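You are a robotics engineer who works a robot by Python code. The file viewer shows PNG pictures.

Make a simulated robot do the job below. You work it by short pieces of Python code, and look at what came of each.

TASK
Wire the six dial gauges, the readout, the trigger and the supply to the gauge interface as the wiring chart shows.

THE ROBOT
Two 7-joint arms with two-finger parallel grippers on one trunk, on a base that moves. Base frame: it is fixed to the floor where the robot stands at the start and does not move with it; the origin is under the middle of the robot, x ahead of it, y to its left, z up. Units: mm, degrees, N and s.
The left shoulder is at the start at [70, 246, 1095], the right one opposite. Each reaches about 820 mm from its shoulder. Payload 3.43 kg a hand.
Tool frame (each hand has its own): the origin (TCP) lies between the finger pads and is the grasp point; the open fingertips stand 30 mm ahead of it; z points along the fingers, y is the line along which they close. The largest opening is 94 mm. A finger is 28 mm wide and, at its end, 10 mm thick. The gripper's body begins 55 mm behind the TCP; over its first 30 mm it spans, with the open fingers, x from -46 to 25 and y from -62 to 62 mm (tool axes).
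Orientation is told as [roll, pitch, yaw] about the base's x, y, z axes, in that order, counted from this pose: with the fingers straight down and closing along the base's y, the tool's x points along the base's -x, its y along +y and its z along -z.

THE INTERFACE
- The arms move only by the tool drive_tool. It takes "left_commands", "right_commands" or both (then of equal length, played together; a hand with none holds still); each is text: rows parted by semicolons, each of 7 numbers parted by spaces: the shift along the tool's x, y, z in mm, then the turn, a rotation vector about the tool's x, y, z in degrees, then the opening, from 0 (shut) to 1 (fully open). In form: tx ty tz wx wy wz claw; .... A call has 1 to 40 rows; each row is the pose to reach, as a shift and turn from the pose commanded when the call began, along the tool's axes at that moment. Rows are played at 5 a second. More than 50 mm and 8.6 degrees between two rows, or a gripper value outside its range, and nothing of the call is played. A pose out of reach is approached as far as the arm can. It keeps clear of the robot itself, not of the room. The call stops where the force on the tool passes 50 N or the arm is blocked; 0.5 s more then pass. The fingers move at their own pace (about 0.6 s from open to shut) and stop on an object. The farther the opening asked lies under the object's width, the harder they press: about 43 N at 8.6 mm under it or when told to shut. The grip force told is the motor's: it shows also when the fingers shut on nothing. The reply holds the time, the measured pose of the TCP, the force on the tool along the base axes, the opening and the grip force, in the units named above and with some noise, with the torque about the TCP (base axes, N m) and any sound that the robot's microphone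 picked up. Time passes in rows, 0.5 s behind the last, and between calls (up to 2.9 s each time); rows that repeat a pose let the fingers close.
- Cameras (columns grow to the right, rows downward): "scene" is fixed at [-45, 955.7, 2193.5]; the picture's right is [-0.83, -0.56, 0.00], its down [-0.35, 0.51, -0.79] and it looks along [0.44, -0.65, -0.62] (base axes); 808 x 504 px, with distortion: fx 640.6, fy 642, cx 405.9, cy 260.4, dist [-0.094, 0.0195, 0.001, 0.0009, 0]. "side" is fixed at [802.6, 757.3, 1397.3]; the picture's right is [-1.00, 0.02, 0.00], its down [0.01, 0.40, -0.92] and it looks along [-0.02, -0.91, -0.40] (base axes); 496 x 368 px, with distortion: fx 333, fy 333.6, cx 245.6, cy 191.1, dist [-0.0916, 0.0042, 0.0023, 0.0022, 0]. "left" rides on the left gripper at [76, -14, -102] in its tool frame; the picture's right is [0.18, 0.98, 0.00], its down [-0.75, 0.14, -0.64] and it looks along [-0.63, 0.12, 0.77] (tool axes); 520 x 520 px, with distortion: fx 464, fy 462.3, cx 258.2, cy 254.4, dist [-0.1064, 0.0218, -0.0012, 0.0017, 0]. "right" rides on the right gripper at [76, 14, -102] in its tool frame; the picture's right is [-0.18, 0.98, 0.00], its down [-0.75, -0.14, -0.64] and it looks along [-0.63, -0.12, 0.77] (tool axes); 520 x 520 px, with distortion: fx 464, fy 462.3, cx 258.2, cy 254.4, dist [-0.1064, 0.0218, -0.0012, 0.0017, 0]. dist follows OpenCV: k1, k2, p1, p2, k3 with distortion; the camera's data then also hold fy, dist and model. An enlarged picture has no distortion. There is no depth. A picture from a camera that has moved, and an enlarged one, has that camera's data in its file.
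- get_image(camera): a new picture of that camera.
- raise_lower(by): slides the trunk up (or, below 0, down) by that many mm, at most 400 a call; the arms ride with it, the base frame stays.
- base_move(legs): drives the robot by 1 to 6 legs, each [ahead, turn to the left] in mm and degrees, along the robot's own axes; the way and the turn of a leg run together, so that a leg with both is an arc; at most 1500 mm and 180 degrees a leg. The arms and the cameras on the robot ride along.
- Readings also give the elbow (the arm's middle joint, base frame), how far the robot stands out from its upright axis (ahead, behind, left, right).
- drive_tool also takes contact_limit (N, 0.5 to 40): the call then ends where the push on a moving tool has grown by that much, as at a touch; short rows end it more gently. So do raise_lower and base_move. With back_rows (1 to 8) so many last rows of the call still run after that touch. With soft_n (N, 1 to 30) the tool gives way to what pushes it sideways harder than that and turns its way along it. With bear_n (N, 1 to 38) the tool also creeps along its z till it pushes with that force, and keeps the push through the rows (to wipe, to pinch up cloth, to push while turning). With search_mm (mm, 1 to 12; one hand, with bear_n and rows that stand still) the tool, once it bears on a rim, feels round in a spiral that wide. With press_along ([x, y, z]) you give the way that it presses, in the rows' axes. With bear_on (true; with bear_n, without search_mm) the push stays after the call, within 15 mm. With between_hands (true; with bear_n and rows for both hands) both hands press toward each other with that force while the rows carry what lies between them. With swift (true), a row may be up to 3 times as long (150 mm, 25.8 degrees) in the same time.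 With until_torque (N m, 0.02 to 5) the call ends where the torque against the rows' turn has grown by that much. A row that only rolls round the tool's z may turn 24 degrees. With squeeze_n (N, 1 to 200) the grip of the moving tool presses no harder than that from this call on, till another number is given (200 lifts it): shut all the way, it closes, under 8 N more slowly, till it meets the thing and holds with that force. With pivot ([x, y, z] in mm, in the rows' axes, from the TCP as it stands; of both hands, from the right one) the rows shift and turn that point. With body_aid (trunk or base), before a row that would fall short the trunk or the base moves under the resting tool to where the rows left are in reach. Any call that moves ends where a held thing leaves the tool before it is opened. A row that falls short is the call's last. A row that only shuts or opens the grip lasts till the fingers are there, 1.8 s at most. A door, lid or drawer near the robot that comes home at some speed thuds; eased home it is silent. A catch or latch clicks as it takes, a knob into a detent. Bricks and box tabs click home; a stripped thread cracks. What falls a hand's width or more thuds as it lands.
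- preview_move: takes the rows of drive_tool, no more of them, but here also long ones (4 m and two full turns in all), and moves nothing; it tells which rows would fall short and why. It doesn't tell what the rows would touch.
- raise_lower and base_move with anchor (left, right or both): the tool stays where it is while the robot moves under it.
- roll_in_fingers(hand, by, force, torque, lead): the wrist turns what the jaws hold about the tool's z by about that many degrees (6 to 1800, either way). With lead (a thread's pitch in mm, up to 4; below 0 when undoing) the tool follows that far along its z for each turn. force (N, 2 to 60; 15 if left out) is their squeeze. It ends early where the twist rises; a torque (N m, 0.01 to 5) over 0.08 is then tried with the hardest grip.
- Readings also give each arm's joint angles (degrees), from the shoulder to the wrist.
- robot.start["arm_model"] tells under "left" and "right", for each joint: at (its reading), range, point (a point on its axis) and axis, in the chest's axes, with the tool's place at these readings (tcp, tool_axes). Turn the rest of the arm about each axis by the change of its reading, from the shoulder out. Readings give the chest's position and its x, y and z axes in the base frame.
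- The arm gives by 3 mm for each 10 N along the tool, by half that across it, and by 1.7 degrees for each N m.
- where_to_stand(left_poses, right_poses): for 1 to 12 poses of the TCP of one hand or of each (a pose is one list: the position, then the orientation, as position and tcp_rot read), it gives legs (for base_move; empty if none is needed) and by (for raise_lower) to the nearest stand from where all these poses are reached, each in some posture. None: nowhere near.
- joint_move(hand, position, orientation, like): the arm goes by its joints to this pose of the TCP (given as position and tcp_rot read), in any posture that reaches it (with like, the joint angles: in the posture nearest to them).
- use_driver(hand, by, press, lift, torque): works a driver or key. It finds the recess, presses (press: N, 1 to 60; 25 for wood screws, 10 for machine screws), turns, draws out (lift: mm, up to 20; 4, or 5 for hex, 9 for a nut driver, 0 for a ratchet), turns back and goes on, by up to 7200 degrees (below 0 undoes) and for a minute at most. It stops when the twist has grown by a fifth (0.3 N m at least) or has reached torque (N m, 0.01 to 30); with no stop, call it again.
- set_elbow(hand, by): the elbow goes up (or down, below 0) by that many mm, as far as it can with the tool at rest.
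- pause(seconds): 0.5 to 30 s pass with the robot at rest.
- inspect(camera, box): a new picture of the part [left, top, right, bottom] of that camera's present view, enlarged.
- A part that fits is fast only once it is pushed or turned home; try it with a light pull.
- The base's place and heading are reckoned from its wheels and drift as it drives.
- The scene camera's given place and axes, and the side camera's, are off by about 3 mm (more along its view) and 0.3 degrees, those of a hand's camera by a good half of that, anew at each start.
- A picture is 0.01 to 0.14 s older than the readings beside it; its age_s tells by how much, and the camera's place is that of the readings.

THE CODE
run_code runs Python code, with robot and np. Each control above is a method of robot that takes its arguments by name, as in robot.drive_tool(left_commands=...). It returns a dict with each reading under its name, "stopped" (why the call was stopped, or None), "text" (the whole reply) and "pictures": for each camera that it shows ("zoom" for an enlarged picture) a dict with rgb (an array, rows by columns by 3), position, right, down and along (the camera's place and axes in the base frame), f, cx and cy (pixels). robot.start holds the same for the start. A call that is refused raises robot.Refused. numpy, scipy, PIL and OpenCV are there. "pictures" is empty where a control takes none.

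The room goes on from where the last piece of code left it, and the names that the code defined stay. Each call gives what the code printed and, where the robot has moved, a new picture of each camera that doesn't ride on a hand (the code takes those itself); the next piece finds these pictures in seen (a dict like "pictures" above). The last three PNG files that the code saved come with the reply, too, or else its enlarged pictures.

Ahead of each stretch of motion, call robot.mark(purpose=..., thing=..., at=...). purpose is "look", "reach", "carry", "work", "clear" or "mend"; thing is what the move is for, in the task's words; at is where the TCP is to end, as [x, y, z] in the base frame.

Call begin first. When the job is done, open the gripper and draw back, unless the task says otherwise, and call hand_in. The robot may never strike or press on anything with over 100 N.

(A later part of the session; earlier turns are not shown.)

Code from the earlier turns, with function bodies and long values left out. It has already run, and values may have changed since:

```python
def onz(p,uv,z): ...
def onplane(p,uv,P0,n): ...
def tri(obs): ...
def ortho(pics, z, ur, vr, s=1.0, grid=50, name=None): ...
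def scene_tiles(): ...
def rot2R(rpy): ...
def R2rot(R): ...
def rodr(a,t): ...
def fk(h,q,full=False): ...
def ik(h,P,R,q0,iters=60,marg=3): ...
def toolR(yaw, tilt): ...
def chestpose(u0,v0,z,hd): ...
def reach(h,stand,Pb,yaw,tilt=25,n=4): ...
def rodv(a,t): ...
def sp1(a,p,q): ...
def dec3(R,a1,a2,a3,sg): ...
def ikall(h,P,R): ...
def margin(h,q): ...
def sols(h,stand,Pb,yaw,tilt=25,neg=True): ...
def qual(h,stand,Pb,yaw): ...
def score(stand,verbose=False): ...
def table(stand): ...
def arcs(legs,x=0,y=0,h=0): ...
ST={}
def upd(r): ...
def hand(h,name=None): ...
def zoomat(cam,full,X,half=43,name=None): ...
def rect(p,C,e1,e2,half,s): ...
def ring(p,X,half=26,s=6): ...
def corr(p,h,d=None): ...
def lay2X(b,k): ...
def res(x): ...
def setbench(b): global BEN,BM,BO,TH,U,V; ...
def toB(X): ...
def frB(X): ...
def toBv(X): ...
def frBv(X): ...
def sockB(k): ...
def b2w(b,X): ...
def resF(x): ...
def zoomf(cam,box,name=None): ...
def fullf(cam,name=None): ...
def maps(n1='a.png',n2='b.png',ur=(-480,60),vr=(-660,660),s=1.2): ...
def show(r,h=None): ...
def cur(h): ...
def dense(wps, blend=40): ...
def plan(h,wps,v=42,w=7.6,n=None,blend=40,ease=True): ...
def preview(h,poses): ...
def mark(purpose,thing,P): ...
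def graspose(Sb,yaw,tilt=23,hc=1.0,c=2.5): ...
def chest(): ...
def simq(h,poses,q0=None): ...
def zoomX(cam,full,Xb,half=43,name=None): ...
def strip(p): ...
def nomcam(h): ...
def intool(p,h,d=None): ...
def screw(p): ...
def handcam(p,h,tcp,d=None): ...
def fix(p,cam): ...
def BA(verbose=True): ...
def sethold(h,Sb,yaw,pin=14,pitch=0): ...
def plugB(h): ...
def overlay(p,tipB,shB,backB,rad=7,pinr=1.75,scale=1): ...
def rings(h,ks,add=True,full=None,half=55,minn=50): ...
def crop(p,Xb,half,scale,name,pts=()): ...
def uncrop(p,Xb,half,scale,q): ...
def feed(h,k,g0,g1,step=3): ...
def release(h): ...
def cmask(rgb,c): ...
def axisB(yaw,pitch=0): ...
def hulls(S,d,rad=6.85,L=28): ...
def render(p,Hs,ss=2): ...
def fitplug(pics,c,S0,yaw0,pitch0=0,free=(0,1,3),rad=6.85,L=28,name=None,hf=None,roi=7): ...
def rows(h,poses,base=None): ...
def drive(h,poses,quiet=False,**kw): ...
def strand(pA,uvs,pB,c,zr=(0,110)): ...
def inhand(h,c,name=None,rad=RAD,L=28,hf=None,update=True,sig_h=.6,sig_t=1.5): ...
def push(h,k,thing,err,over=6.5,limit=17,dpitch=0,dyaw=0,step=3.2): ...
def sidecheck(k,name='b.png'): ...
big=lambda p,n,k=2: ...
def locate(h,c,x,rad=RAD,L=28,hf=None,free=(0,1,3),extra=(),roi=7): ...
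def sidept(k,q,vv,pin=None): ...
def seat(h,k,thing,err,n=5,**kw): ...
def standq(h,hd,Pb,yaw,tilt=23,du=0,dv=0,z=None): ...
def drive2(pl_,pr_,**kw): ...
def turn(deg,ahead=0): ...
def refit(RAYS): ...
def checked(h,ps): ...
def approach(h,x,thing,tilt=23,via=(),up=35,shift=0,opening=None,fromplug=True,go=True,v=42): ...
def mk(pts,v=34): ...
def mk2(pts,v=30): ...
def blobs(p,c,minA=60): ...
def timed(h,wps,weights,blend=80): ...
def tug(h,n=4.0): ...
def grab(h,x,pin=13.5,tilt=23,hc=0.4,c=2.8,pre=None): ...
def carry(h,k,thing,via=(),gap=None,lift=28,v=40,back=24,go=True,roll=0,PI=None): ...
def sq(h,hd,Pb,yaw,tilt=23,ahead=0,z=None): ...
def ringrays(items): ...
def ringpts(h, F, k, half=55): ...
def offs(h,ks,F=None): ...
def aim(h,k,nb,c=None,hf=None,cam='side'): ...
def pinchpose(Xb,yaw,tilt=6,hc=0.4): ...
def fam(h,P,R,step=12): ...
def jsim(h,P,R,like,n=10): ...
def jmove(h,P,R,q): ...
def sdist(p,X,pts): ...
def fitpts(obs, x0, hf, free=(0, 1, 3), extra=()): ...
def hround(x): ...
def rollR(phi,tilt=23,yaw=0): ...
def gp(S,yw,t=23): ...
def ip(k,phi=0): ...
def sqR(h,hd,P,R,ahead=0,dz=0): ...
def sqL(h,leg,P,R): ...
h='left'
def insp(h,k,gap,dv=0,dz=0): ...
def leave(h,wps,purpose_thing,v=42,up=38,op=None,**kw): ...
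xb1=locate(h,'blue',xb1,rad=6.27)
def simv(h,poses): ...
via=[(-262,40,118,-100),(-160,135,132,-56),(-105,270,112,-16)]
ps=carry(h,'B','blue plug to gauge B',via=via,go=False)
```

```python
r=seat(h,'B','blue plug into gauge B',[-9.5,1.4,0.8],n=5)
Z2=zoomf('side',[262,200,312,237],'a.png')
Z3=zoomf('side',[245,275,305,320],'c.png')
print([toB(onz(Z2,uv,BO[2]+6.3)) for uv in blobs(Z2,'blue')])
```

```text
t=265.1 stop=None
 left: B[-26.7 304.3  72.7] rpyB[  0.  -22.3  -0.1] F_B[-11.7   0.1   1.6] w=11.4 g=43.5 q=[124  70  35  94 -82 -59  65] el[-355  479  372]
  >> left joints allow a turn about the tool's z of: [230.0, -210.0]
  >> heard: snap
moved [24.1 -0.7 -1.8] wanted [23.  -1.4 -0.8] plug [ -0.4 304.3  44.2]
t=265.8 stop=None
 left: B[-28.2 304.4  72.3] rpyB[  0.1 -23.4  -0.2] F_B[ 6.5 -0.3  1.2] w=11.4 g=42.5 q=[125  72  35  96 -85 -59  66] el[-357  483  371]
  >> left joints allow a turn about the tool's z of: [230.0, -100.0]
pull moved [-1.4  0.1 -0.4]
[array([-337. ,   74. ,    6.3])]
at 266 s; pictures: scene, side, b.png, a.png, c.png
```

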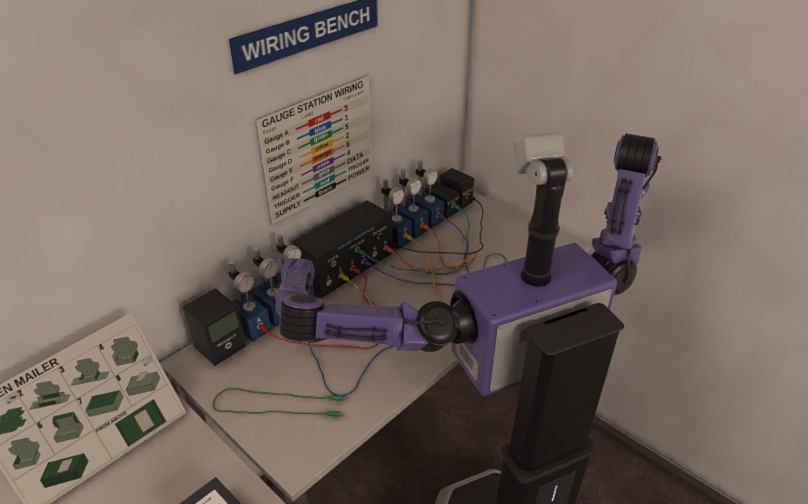

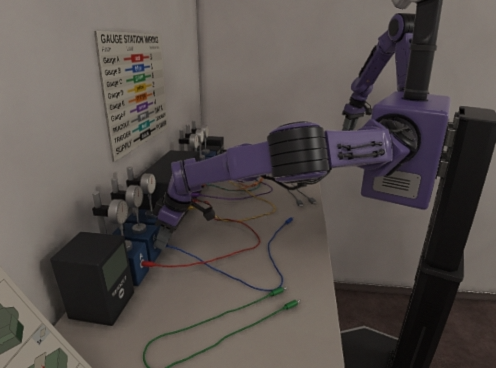

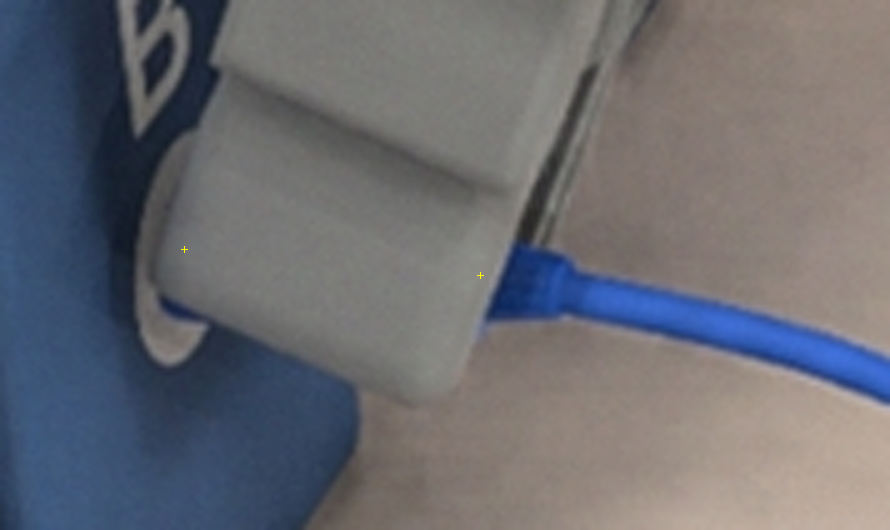

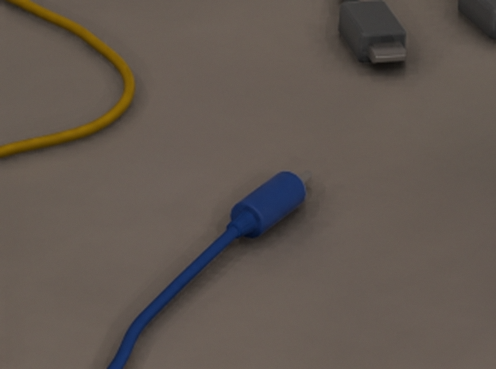

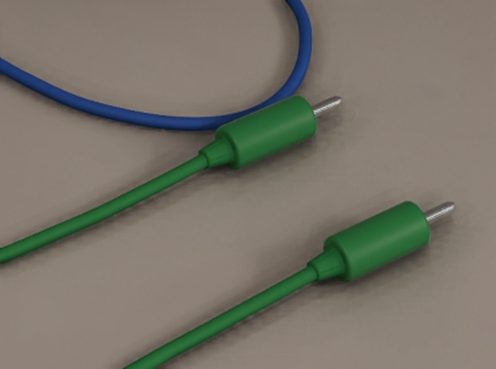

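```python
xb2=fitplug([Z2],'blue',toB(onz(Z2,(288,189),BO[2]+6.3)),-115,rad=6.27,name='c.png',roi=10)
r=approach(h,xb2,'blue plug for port 1',via=[(-100,268,118,-18),(-235,135,112,-72)],opening=.28)
xb2=locate(h,'blue',xb2,rad=6.27)
sidecheck('B','c.png')
```

```text
fit blue shoulder [-356.88, 32.17, 6.3] yaw -118.2 pitch 0.0 cost 4.8
21 every row is in reach
sim: unreachable [] maxstep 12 minmargin 9 qend [118.  56.  43. 133. -67. -50. -19.] elbow [-313.  420.  397.]
t=270.6 stop=None
 left: B[-343.3   56.8   70.1] rpyB[  -0.2  -22.8 -118.5] F_B[0.1 0.6 0.4] w=26.1 g=0.0 q=[116  57  46 133 -68 -51 -18] el[-315  422  392]
  >> left joints allow a turn about the tool's z of: [160.0, -310.0]
target [-344.1   56.    69.1]
fit blue shoulder [-356.66, 33.97, 6.3] yaw -118.8 pitch 0.0 cost 6.3
at 271 s; pictures: scene, side, a.png, b.png, c.png
```

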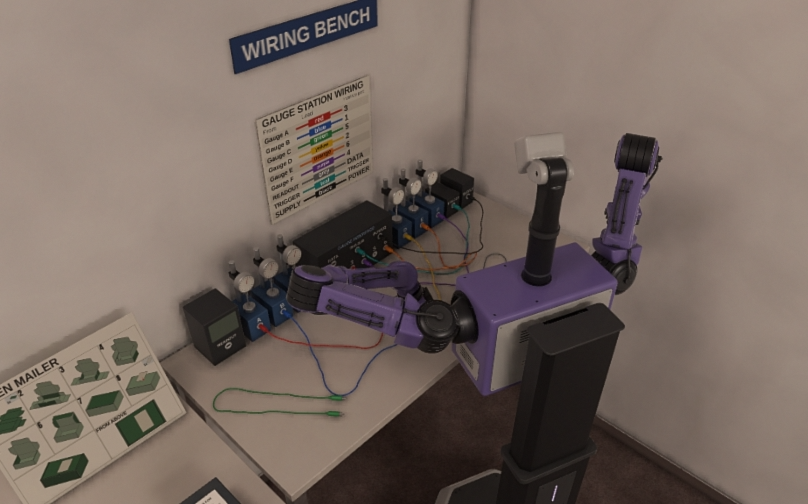

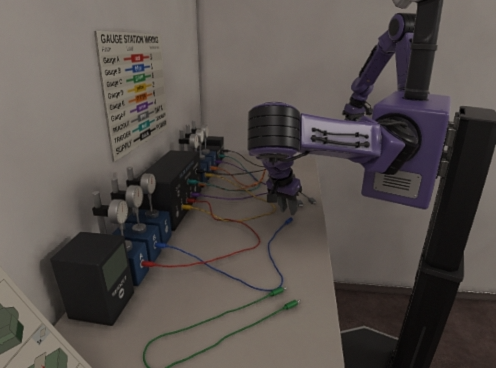

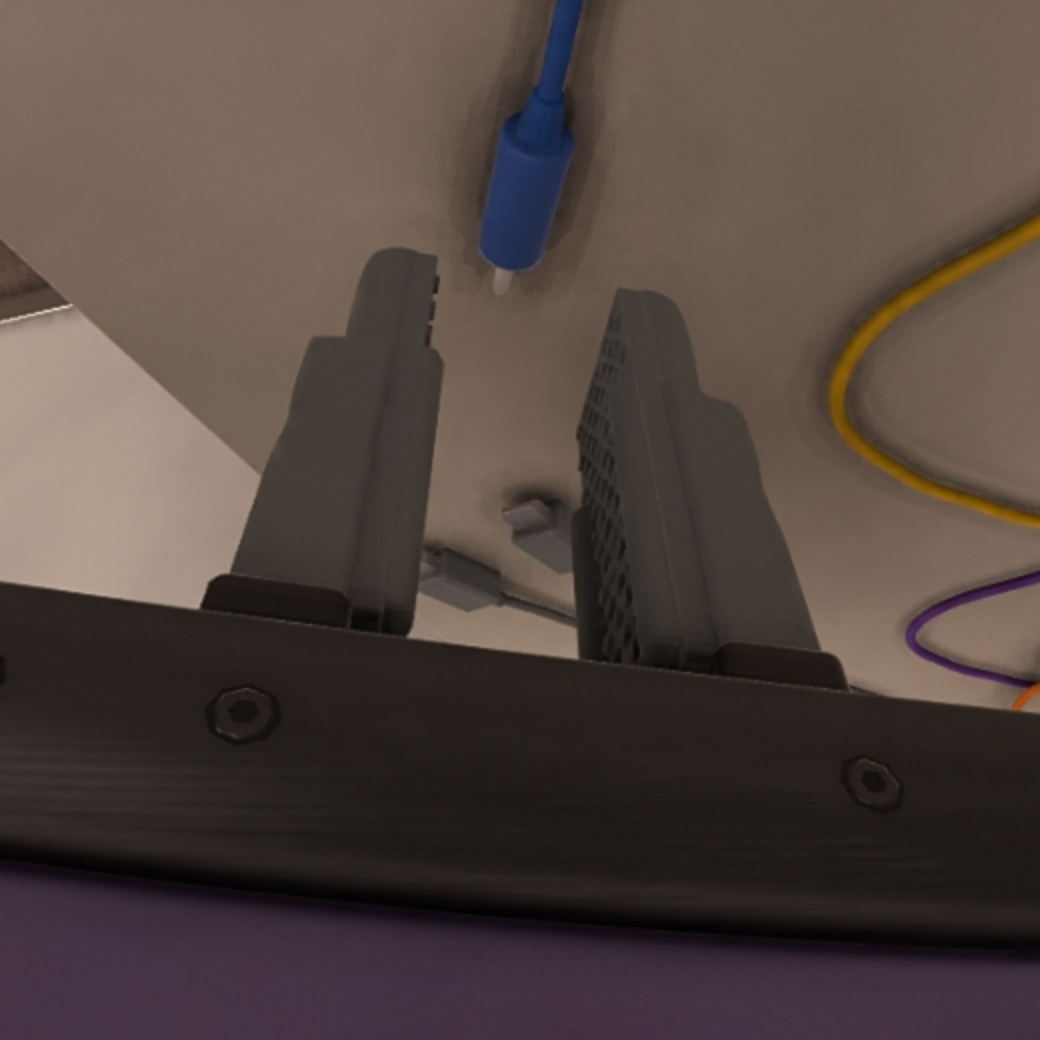

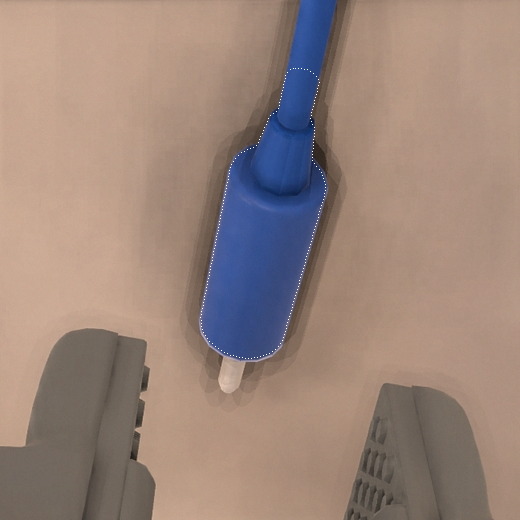

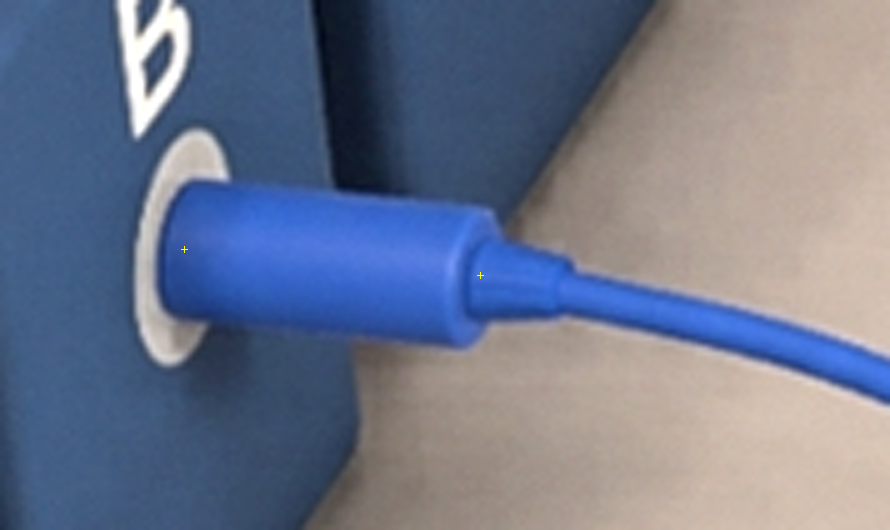

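```python
r=grab(h,xb2,pin=13.5,c=3.4)
F=fullf(h,'a.png');inhand(h,'blue','b.png',rad=6.27,update=False)
Zs=zoomf('side',[175,185,235,230],'c.png')
via=[(-278,68,112,-92),(-150,128,128,-32)]
ps=carry(h,'1','blue plug to port 1',via=via,go=False);simv(h,ps)
```

```text
down: err [-1.3  1.9  0.4] Fz 1.8
t=272.5 stop=None
 left: B[-345.1   58.9   33.1] rpyB[   0.   -22.9 -118.9] F_B[0.2 0.3 0.5] w=11.1 g=42.6 q=[112  55  43 131 -75 -46 -19] el[-305  413  379]
  >> left joints allow a turn about the tool's z of: [150.0, -320.0]
target [-343.2   58.5   33.5]
in hand: shoulder [-14.8   1.9  35.3] axis tilt 22.9 yaw off 0.1
inhand: fwd 1.1 up -0.2 pitch-up 0.1 y -0.05 cost 40
18 every row is in reach
sim: unreachable [] maxstep 9 minmargin 11 qend [119.  41.  35.  95. -80. -55.  91.] elbow [-293.  355.  424.]
[-345.   59.   51.] [116.  55.  42. 133. -72. -47. -18.] 11 [-310.  417.  391.]
[-333.   60.   70.] [120.  57.  41. 133. -70. -48. -14.] 10 [-319.  426.  400.]
[-313.   63.   85.] [124.  59.  40. 133. -68. -49.  -8.] 11 [-326.  435.  407.]
[-292.   67.   99.] [127.  60.  39. 132. -68. -50.  -3.] 12 [-333.  442.  412.]
[-270.   74.  110.] [130.  61.  38. 130. -67. -51.   3.] 13 [-340.  449.  415.]
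[-257.   79.  114.] [132.  62.  36. 130. -70. -51.  11.] 13 [-343.  452.  417.]
[-242.   85.  116.] [134.  62.  35. 130. -73. -52.  19.] 14 [-346.  455.  418.]
[-226.   92.  118.] [135.  63.  34. 129. -75. -52.  27.] 15 [-348.  458.  419.]
[-210.  100.  120.] [135.  63.  34. 128. -77. -54.  35.] 16 [-350.  459.  419.]
[-194.  107.  122.] [135.  63.  35. 126. -79. -55.  43.] 17 [-350.  459.  418.]
[-179.  114.  124.] [134.  63.  36. 124. -81. -57.  51.] 19 [-348.  458.  416.]
[-165.  119.  123.] [132.  63.  38. 123. -82. -60.  60.] 21 [-344.  455.  414.]
[-149.  123.  120.] [133.  59.  35. 120. -83. -58.  67.] 23 [-339.  443.  426.]
[-123.  127.  109.] [130.  55.  34. 115. -84. -57.  73.] 29 [-328.  424.  430.]
[-101.  126.   94.] [127.  50.  35. 109. -84. -55.  81.] 34 [-315.  402.  431.]
[-80. 125.  80.] [123.  45.  34. 104. -83. -55.  87.] 40 [-304.  379.  430.]
[-59. 125.  73.] [121.  41.  34.  98. -80. -54.  90.] 46 [-296.  359.  429.]
[-51. 125.  72.] [119.  41.  35.  95. -80. -55.  91.] 48 [-293.  355.  424.]
at 273 s; pictures: scene, side, a.png, b.png, c.png
```

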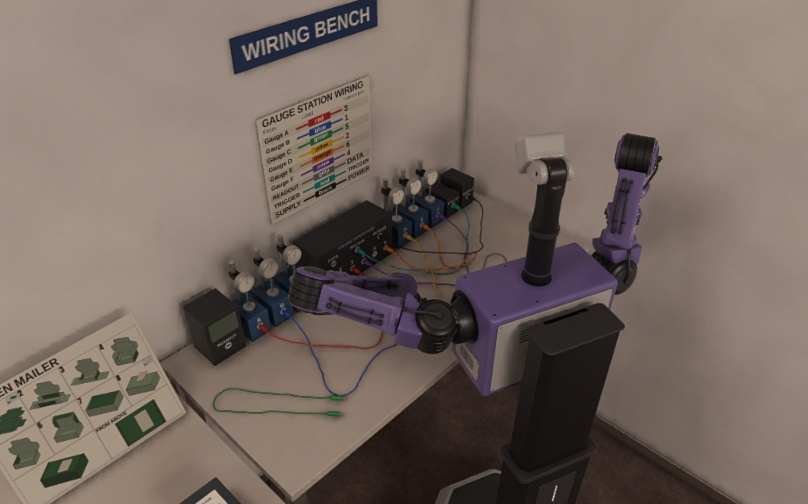

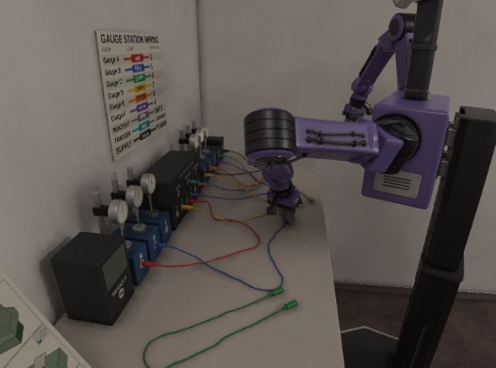

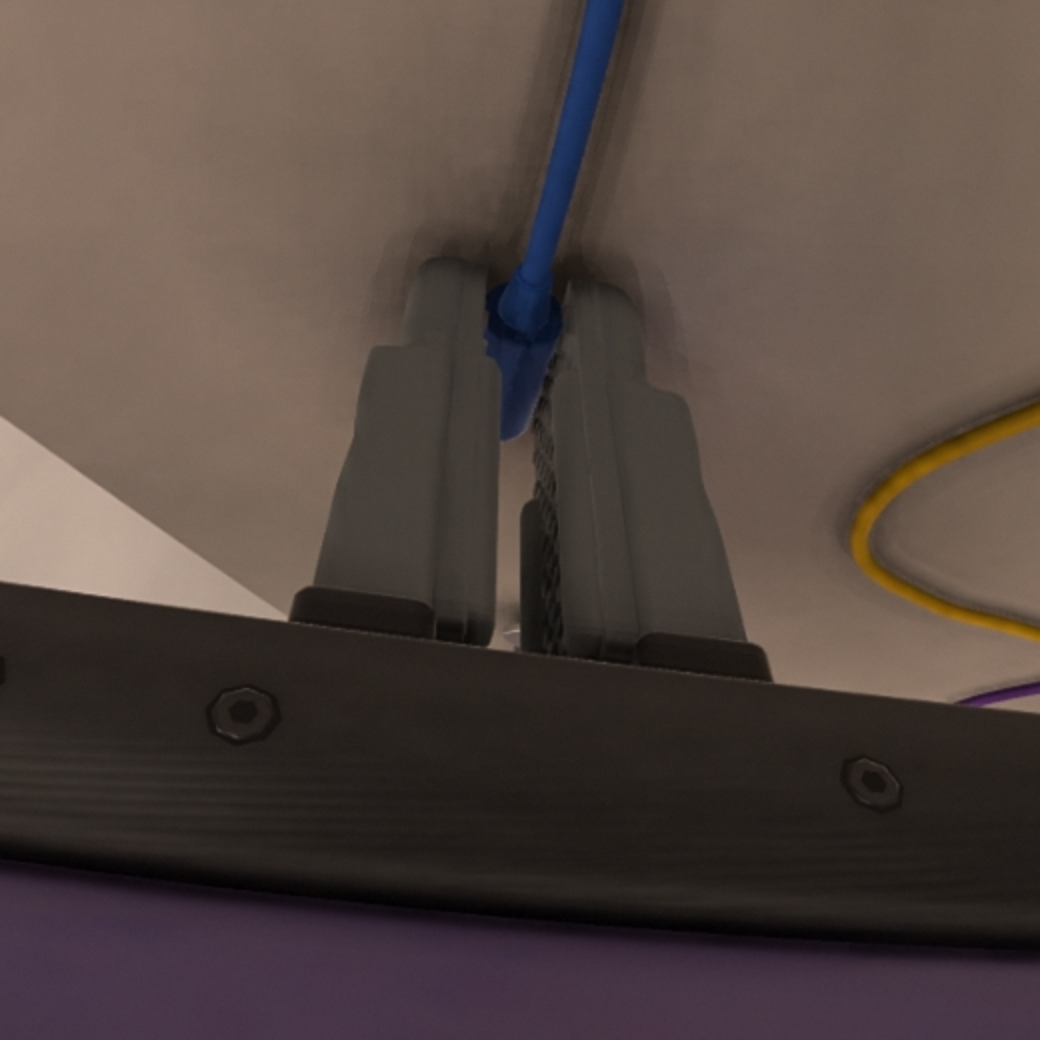

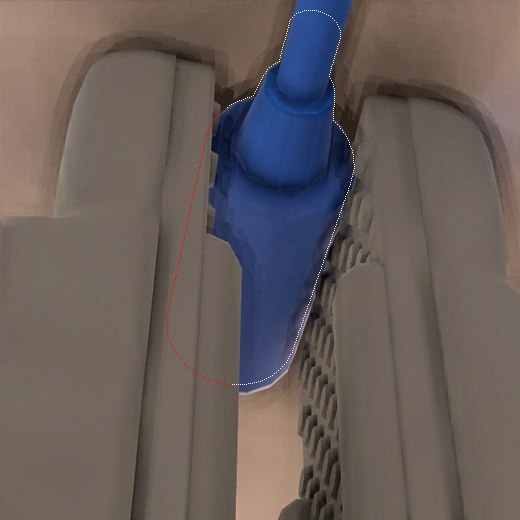

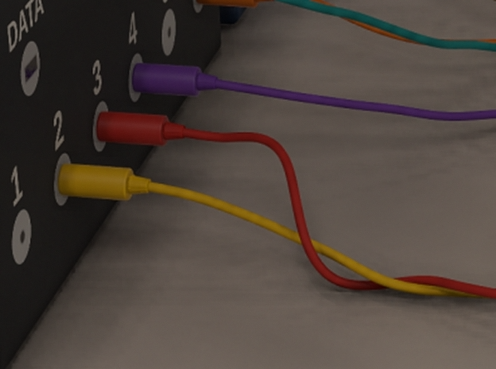

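```python
r=carry(h,'1','blue plug to port 1',via=via)
err=aim(h,'1',['2','3','C'],'blue')
Zc=zoomf('side',[140,185,320,318],'c.png')
```

```text
18 every row is in reach
sim: unreachable [] maxstep 9 minmargin 11 qend [119.  41.  35.  95. -80. -55.  91.] elbow [-293.  355.  424.]
t=276.6 stop=None
 left: B[-50.8 125.2  72.2] rpyB[ -0.2 -23.    0.1] F_B[-0.1 -0.1  0.9] w=11.1 g=42.8 q=[118  42  37  95 -81 -56  91] el[-291  358  419]
  >> left joints allow a turn about the tool's z of: [260.0, -180.0]
target [-50.9 125.   71.8] plug (array([ -9.8, 125.1,  45.5]), array([-23.3, 125.1,  45.4]), array([-51.3, 125.1,  45.4]))
 offset [-0.96, -0.43, 1.1] {'2': (86, 100), '3': (0, 0), 'C': (120, 120), '1': (15, 16)}
inhand: fwd 0.9 up 0.2 pitch-up 0.1 y 0.14 cost 50
tip - hole by hand camera [-8.9  0.6 -0.6]
px per mm: up [ -0.9 -10.1] left [-3.7  5.3]
at 277 s; pictures: scene, side, a.png, b.png, c.png
```

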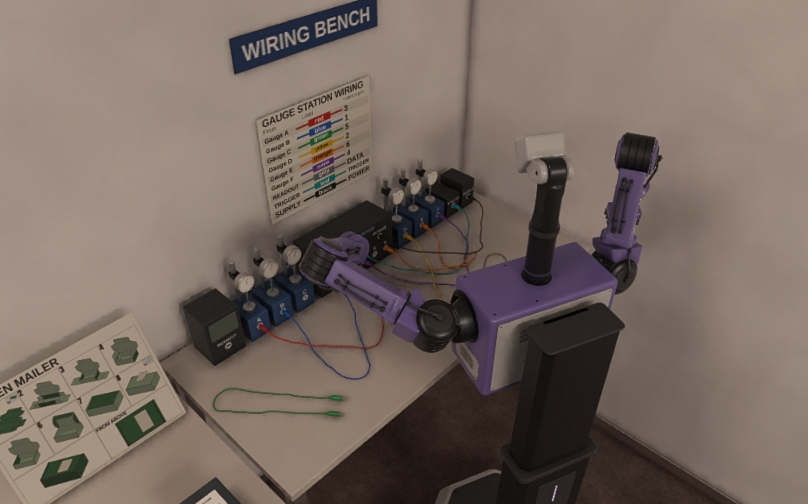

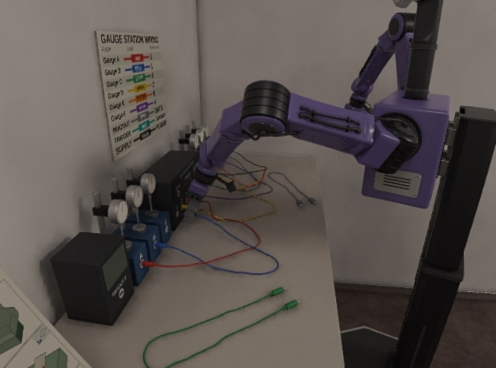

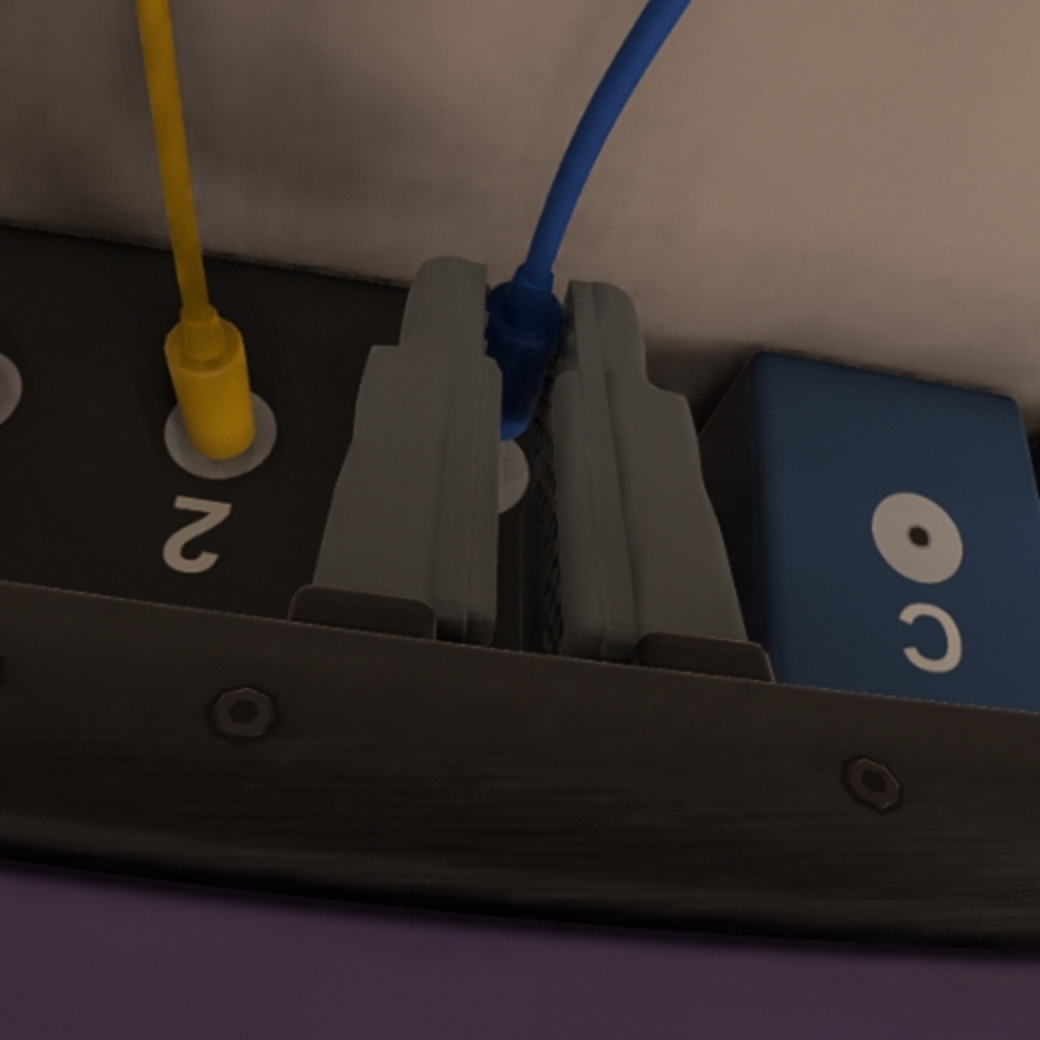

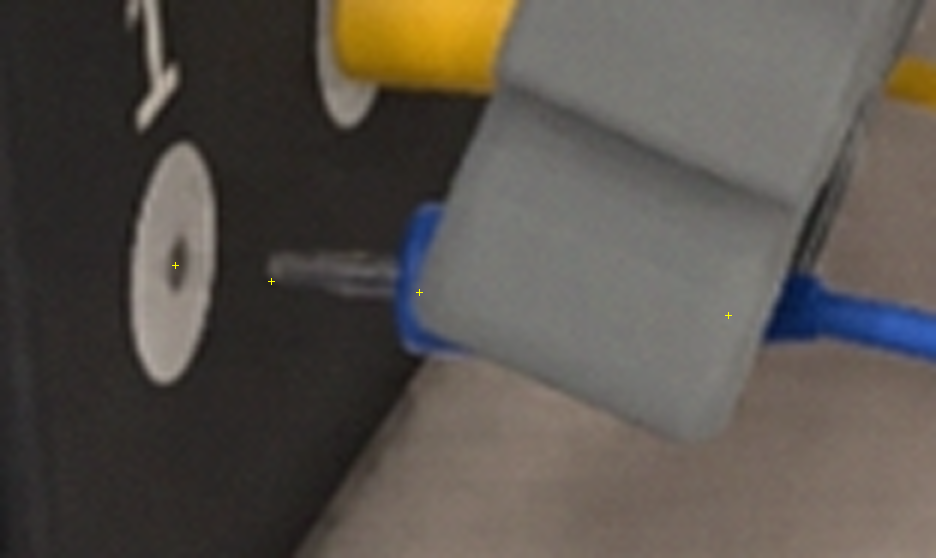

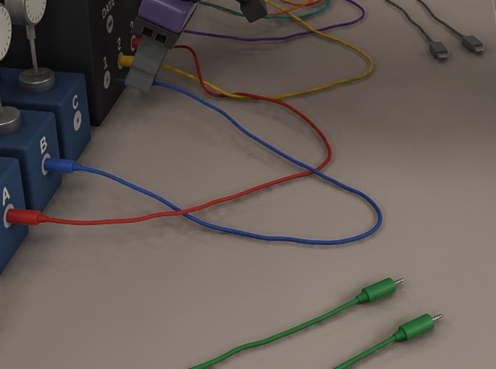

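```python
r=seat(h,'1','blue plug into port 1',[-8.6,0.6,0.65],n=5)
Z3=zoomf('side',[250,277,310,322],'c.png')
xg1=fitplug([Z3],'green',[-343.5,384.6,6.3],-139.5,rad=6.27,name='a.png',roi=8)
xg2=fitplug([Z3],'green',[-376.7,424.7,6.3],-140,rad=6.27,roi=8)
```

```text
t=279.2 stop=None
 left: B[-28.3 125.6  71.1] rpyB[ -0.2 -22.3   0.1] F_B[-13.3  -0.6   1.4] w=11.1 g=42.9 q=[115  40  38  88 -76 -55  85] el[-286  349  413]
  >> left joints allow a turn about the tool's z of: [260.0, -180.0]
  >> heard: snap
moved [22.5  0.4 -1.1] wanted [22.1 -0.6 -0.7] plug [ -1.2 125.5  44. ]
t=279.9 stop=None
 left: B[-27.6 124.5  70.4] rpyB[ -0.3 -23.3   0.2] F_B[ 3.9 -0.8  1.3] w=11.1 g=42.8 q=[116  40  38  90 -78 -55  87] el[-288  349  415]
  >> left joints allow a turn about the tool's z of: [260.0, -180.0]
pull moved [ 0.7 -1.1 -0.7]
fit green shoulder [-343.84, 384.36, 6.3] yaw -139.8 pitch 0.0 cost 8.5
fit green shoulder [-376.93, 424.4, 6.3] yaw -139.8 pitch 0.0 cost 7.1
at 280 s; pictures: scene, side, b.png, c.png, a.png
```

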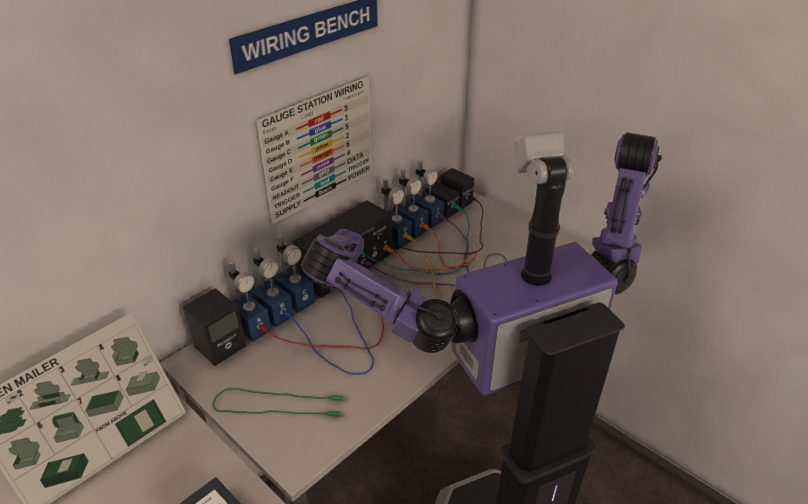

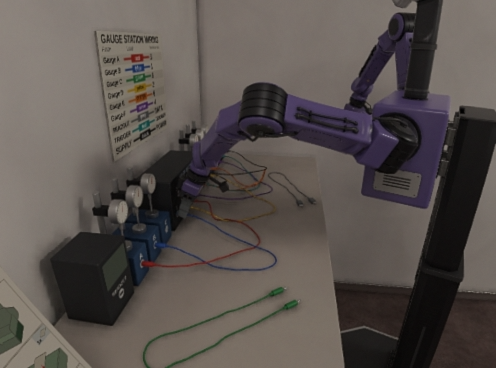

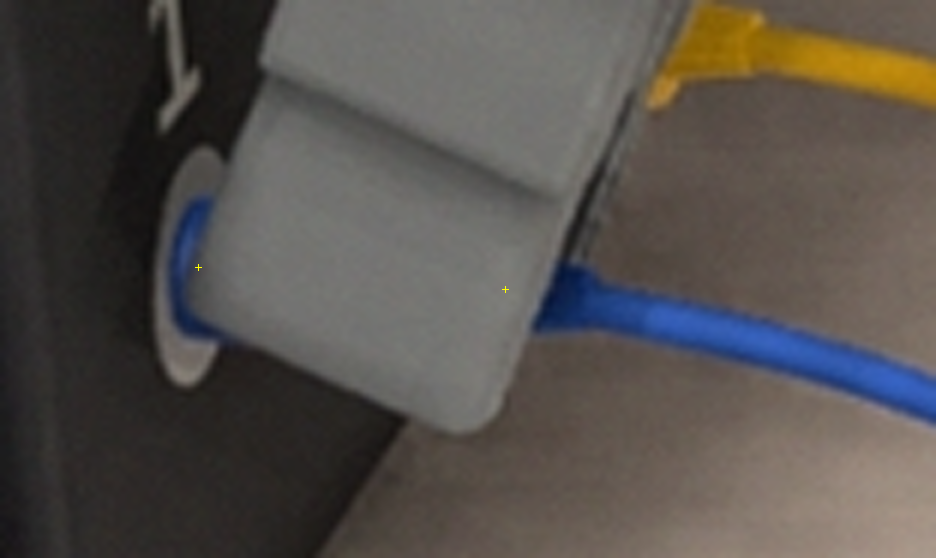

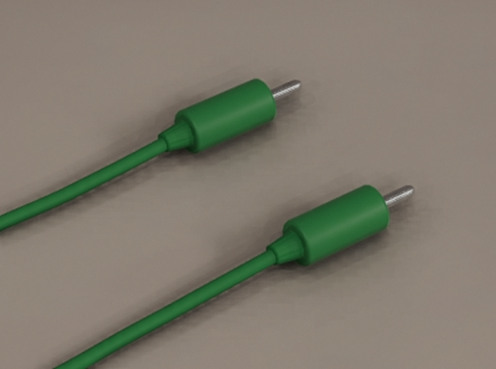

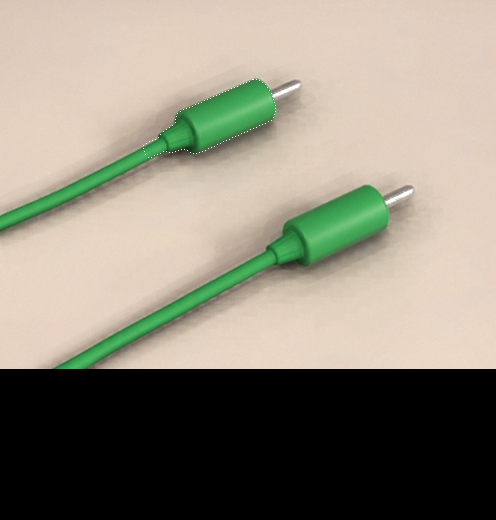

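```python
via=[(-95,160,122,-14,20),(-195,320,108,-85,21)]
ps=approach(h,xg1,'green plug for gauge C',via=via,opening=.28,go=False);simv(h,ps)
```

```text
24 every row is in reach
sim: unreachable [] maxstep 14 minmargin 13 qend [ 122.  129.   56.  123.  -42. -131.  -67.] elbow [-586.  546.  233.]
[-26. 124.  71.] [116.  40.  38.  88. -77. -55.  86.] 54 [-288.  347.  413.]
[-26. 124.  71.] [116.  40.  38.  88. -77. -55.  86.] 54 [-288.  347.  413.]
[-34. 124.  87.] [119.  41.  37.  92. -76. -56.  87.] 50 [-293.  353.  424.]
[-53. 131. 109.] [123.  45.  38.  98. -76. -61.  86.] 46 [-304.  377.  432.]
[-78. 149. 117.] [129.  52.  35. 105. -76. -61.  78.] 39 [-321.  410.  434.]
[-99. 171. 121.] [131.  61.  36. 110. -77. -64.  70.] 33 [-340.  448.  417.]
[-107.  182.  121.] [133.  66.  35. 112. -77. -64.  60.] 31 [-352.  467.  406.]
[-117.  198.  119.] [137.  71.  31. 115. -76. -64.  49.] 29 [-369.  486.  395.]
[-127.  214.  118.] [137.  79.  34. 116. -75. -68.  39.] 27 [-388.  508.  367.]
[-137.  230.  116.] [151.  84.  21. 118. -73. -70.  28.] 19 [-406.  522.  354.]
[-147.  247.  115.] [157.  95.  19. 118. -72. -80.  19.] 13 [-428.  534.  306.]
[-158.  263.  114.] [153. 103.  26. 119. -70. -88.  10.] 17 [-447.  537.  275.]
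[-168.  278.  112.] [148. 107.  32. 119. -66. -92.   2.] 21 [-463.  540.  261.]
[-179.  293.  110.] [147. 111.  35. 118. -63. -98.  -6.] 23 [-476.  540.  246.]
[-190.  306.  107.] [ 147.  115.   37.  118.  -60. -104.  -13.] 23 [-488.  538.  232.]
[-204.  320.  104.] [ 147.  118.   39.  118.  -56. -111.  -19.] 23 [-500.  536.  218.]
[-220.  334.  100.] [ 146.  122.   41.  118.  -53. -118.  -25.] 23 [-513.  532.  205.]
[-236.  346.   96.] [ 142.  123.   45.  119.  -50. -120.  -32.] 23 [-526.  536.  209.]
[-253.  358.   91.] [ 137.  124.   48.  119.  -47. -123.  -39.] 22 [-538.  539.  212.]
[-270.  368.   85.] [ 133.  125.   50.  120.  -45. -125.  -46.] 21 [-550.  541.  216.]
[-286.  379.   80.] [ 129.  127.   52.  121.  -43. -128.  -53.] 20 [-562.  543.  221.]
[-303.  390.   75.] [ 126.  128.   54.  122.  -42. -130.  -59.] 19 [-573.  545.  226.]
[-316.  398.   71.] [ 123.  129.   56.  123.  -42. -131.  -65.] 18 [-582.  546.  231.]
[-321.  401.   70.] [ 122.  129.   56.  123.  -42. -131.  -67.] 17 [-586.  546.  233.]
at 280 s; pictures: scene, side
```

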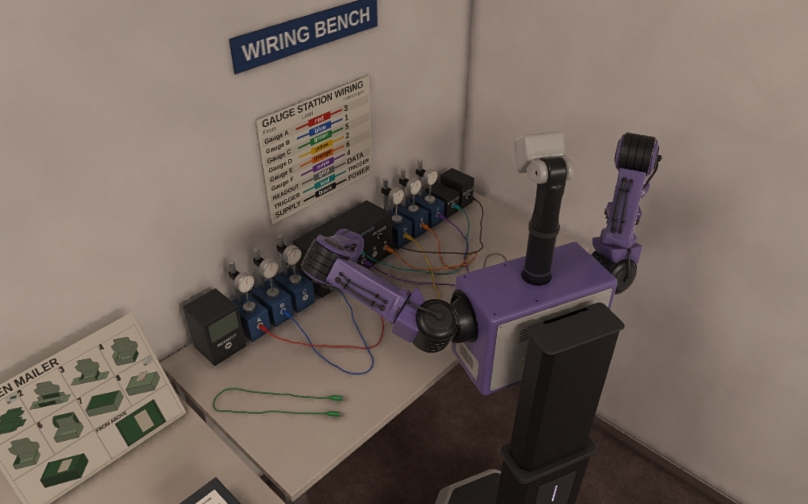

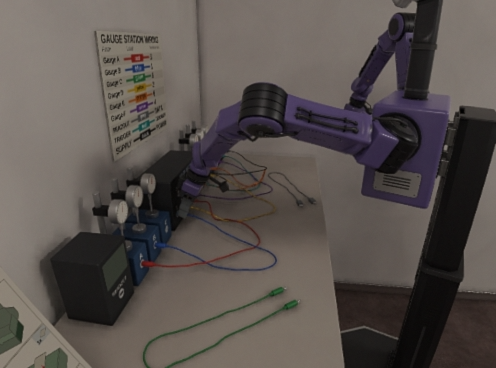

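```python
r=approach(h,xg1,'green plug for gauge C',via=via,opening=.28)
xg1=locate(h,'green',xg1,rad=6.27)
sidecheck('1','c.png')
```

```text
24 every row is in reach
sim: unreachable [] maxstep 14 minmargin 13 qend [ 122.  129.   56.  123.  -42. -131.  -67.] elbow [-586.  546.  233.]
t=285.4 stop=None
 left: B[-325.2  402.6   70.1] rpyB[   0.2  -22.9 -139.8] F_B[-0.3 -0.3  0.6] w=26.3 g=0.0 q=[ 126  132   55  124  -41 -137  -64] el[-591  540  220]
  >> left joints allow a turn about the tool's z of: [130.0, -270.0]
target [-323.1  401.9   69.1]
fit green shoulder [-344.65, 384.86, 6.3] yaw -140.5 pitch 0.0 cost 38.8
at 285 s; pictures: scene, side, a.png, b.png, c.png
```

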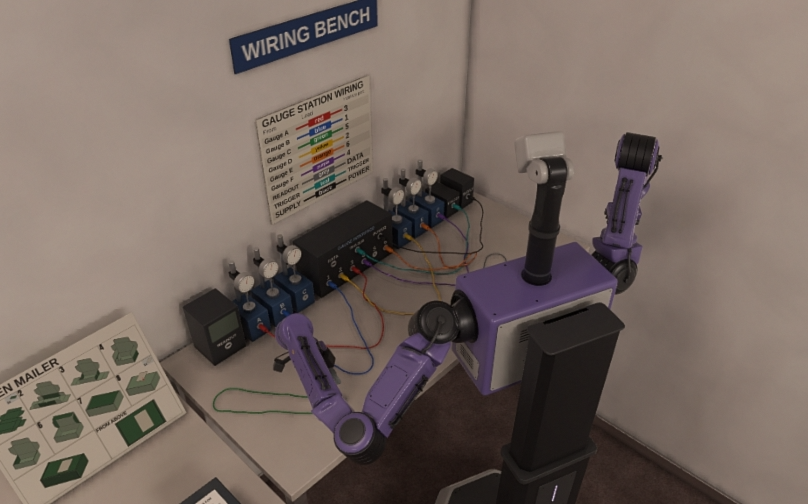

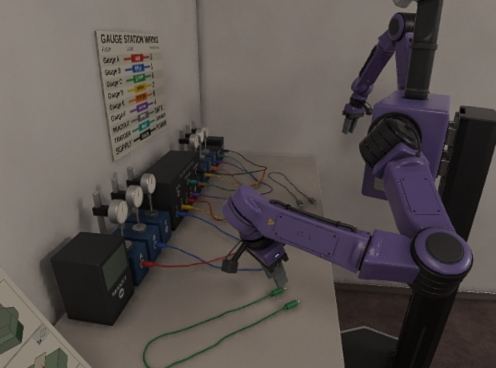

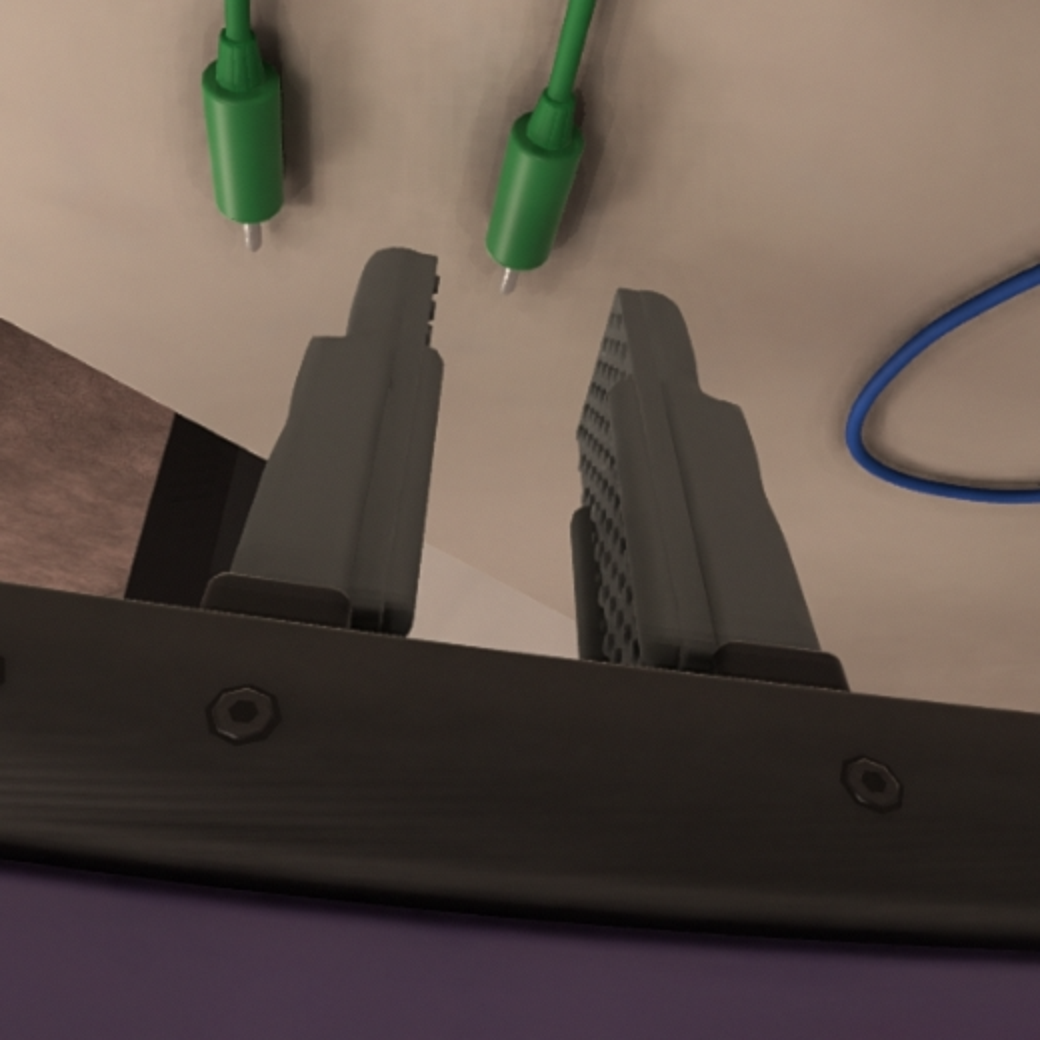

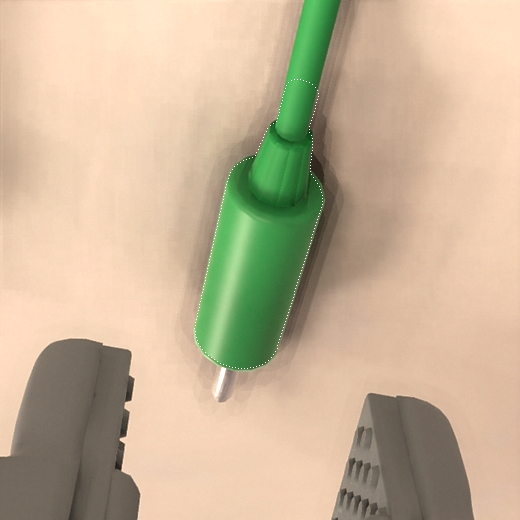

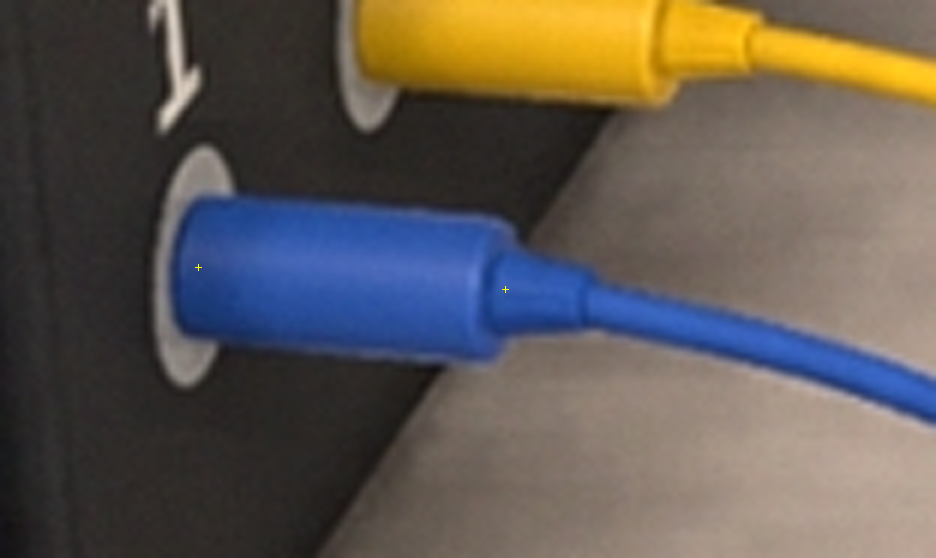

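```python
r=grab(h,xg1,pin=13.5,c=3.2)
F=fullf(h,'a.png');inhand(h,'green','b.png',rad=6.27,update=False)
via=[(-255,352,102,-110),(-150,255,112,-48)]
ps=carry(h,'C','green plug to gauge C',via=via,go=False);simv(h,ps)
```

```text
down: err [ 2.   2.9 -1.3] Fz 0.1
t=287.3 stop=None
 left: B[-321.2  403.4   33.6] rpyB[   0.   -23.  -140.6] F_B[-1.1 -0.9  2.3] w=11.3 g=43.2 q=[ 128  133   48  120  -49 -132  -71] el[-591  534  206]
  >> left joints allow a turn about the tool's z of: [120.0, -270.0]
target [-323.2  402.5   33.5]
in hand: shoulder [-16.8  -0.6  36.8] axis tilt 23.0 yaw off 0.1
inhand: fwd -3.1 up -0.2 pitch-up 0.0 y -0.13 cost 34
21 every row is in reach
sim: unreachable [] maxstep 79 minmargin 1 qend [131.  50.  20. 101. -82. -47.  81.] elbow [-325.  411.  441.]
[-321.  403.   51.] [ 126.  131.   51.  121.  -46. -132.  -68.] 15 [-589.  540.  218.]
[-311.  395.   68.] [ 124.  128.   54.  122.  -44. -128.  -64.] 18 [-580.  546.  231.]
[-294.  382.   78.] [ 123.  125.   56.  121.  -44. -122.  -59.] 22 [-567.  550.  242.]
[-276.  368.   88.] [ 121.  121.   57.  121.  -45. -116.  -53.] 23 [-553.  554.  253.]
[-257.  352.   97.] [ 120.  117.   58.  120.  -46. -109.  -48.] 24 [-536.  556.  264.]
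[-244.  341.  101.] [ 123.  116.   56.  120.  -48. -106.  -41.] 24 [-529.  555.  262.]
[-233.  331.  104.] [ 125.  116.   54.  120.  -51. -102.  -34.] 23 [-524.  554.  261.]
[-221.  320.  105.] [127. 115.  52. 121. -55. -99. -27.] 23 [-517.  553.  260.]
[-208.  309.  106.] [131. 114.  49. 121. -59. -95. -19.] 23 [-508.  551.  257.]
[-195.  297.  108.] [128. 110.  50. 121. -62. -89. -12.] 22 [-496.  552.  272.]
[-183.  285.  109.] [124. 106.  52. 121. -66. -83.  -4.] 22 [-483.  551.  287.]
[-171.  275.  109.] [120. 102.  55. 121. -70. -78.   4.] 22 [-469.  549.  302.]
[-159.  266.  109.] [111.  98.  62. 121. -73. -73.  14.] 23 [-455.  546.  316.]
[-146.  256.  106.] [ 92.  94.  79. 120. -77. -70.  24.] 23 [-438.  539.  329.]
[-131.  247.  101.] [169.  88.  -0. 118. -81. -67.  34.] 0 [-418.  529.  340.]
[-116.  239.   95.] [153.  73.  10. 116. -82. -54.  44.] 17 [-391.  504.  398.]
[-102.  232.   88.] [145.  66.  13. 113. -84. -49.  54.] 24 [-371.  480.  420.]
[-88. 225.  82.] [141.  58.  14. 110. -84. -46.  65.] 29 [-352.  451.  439.]
[-74. 221.  76.] [136.  54.  17. 107. -84. -46.  74.] 34 [-338.  431.  442.]
[-59. 220.  73.] [133.  50.  18. 103. -82. -46.  79.] 37 [-328.  413.  444.]
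[-53. 220.  72.] [131.  50.  20. 101. -82. -47.  81.] 38 [-325.  411.  441.]
at 287 s; pictures: scene, side, a.png, b.png
```

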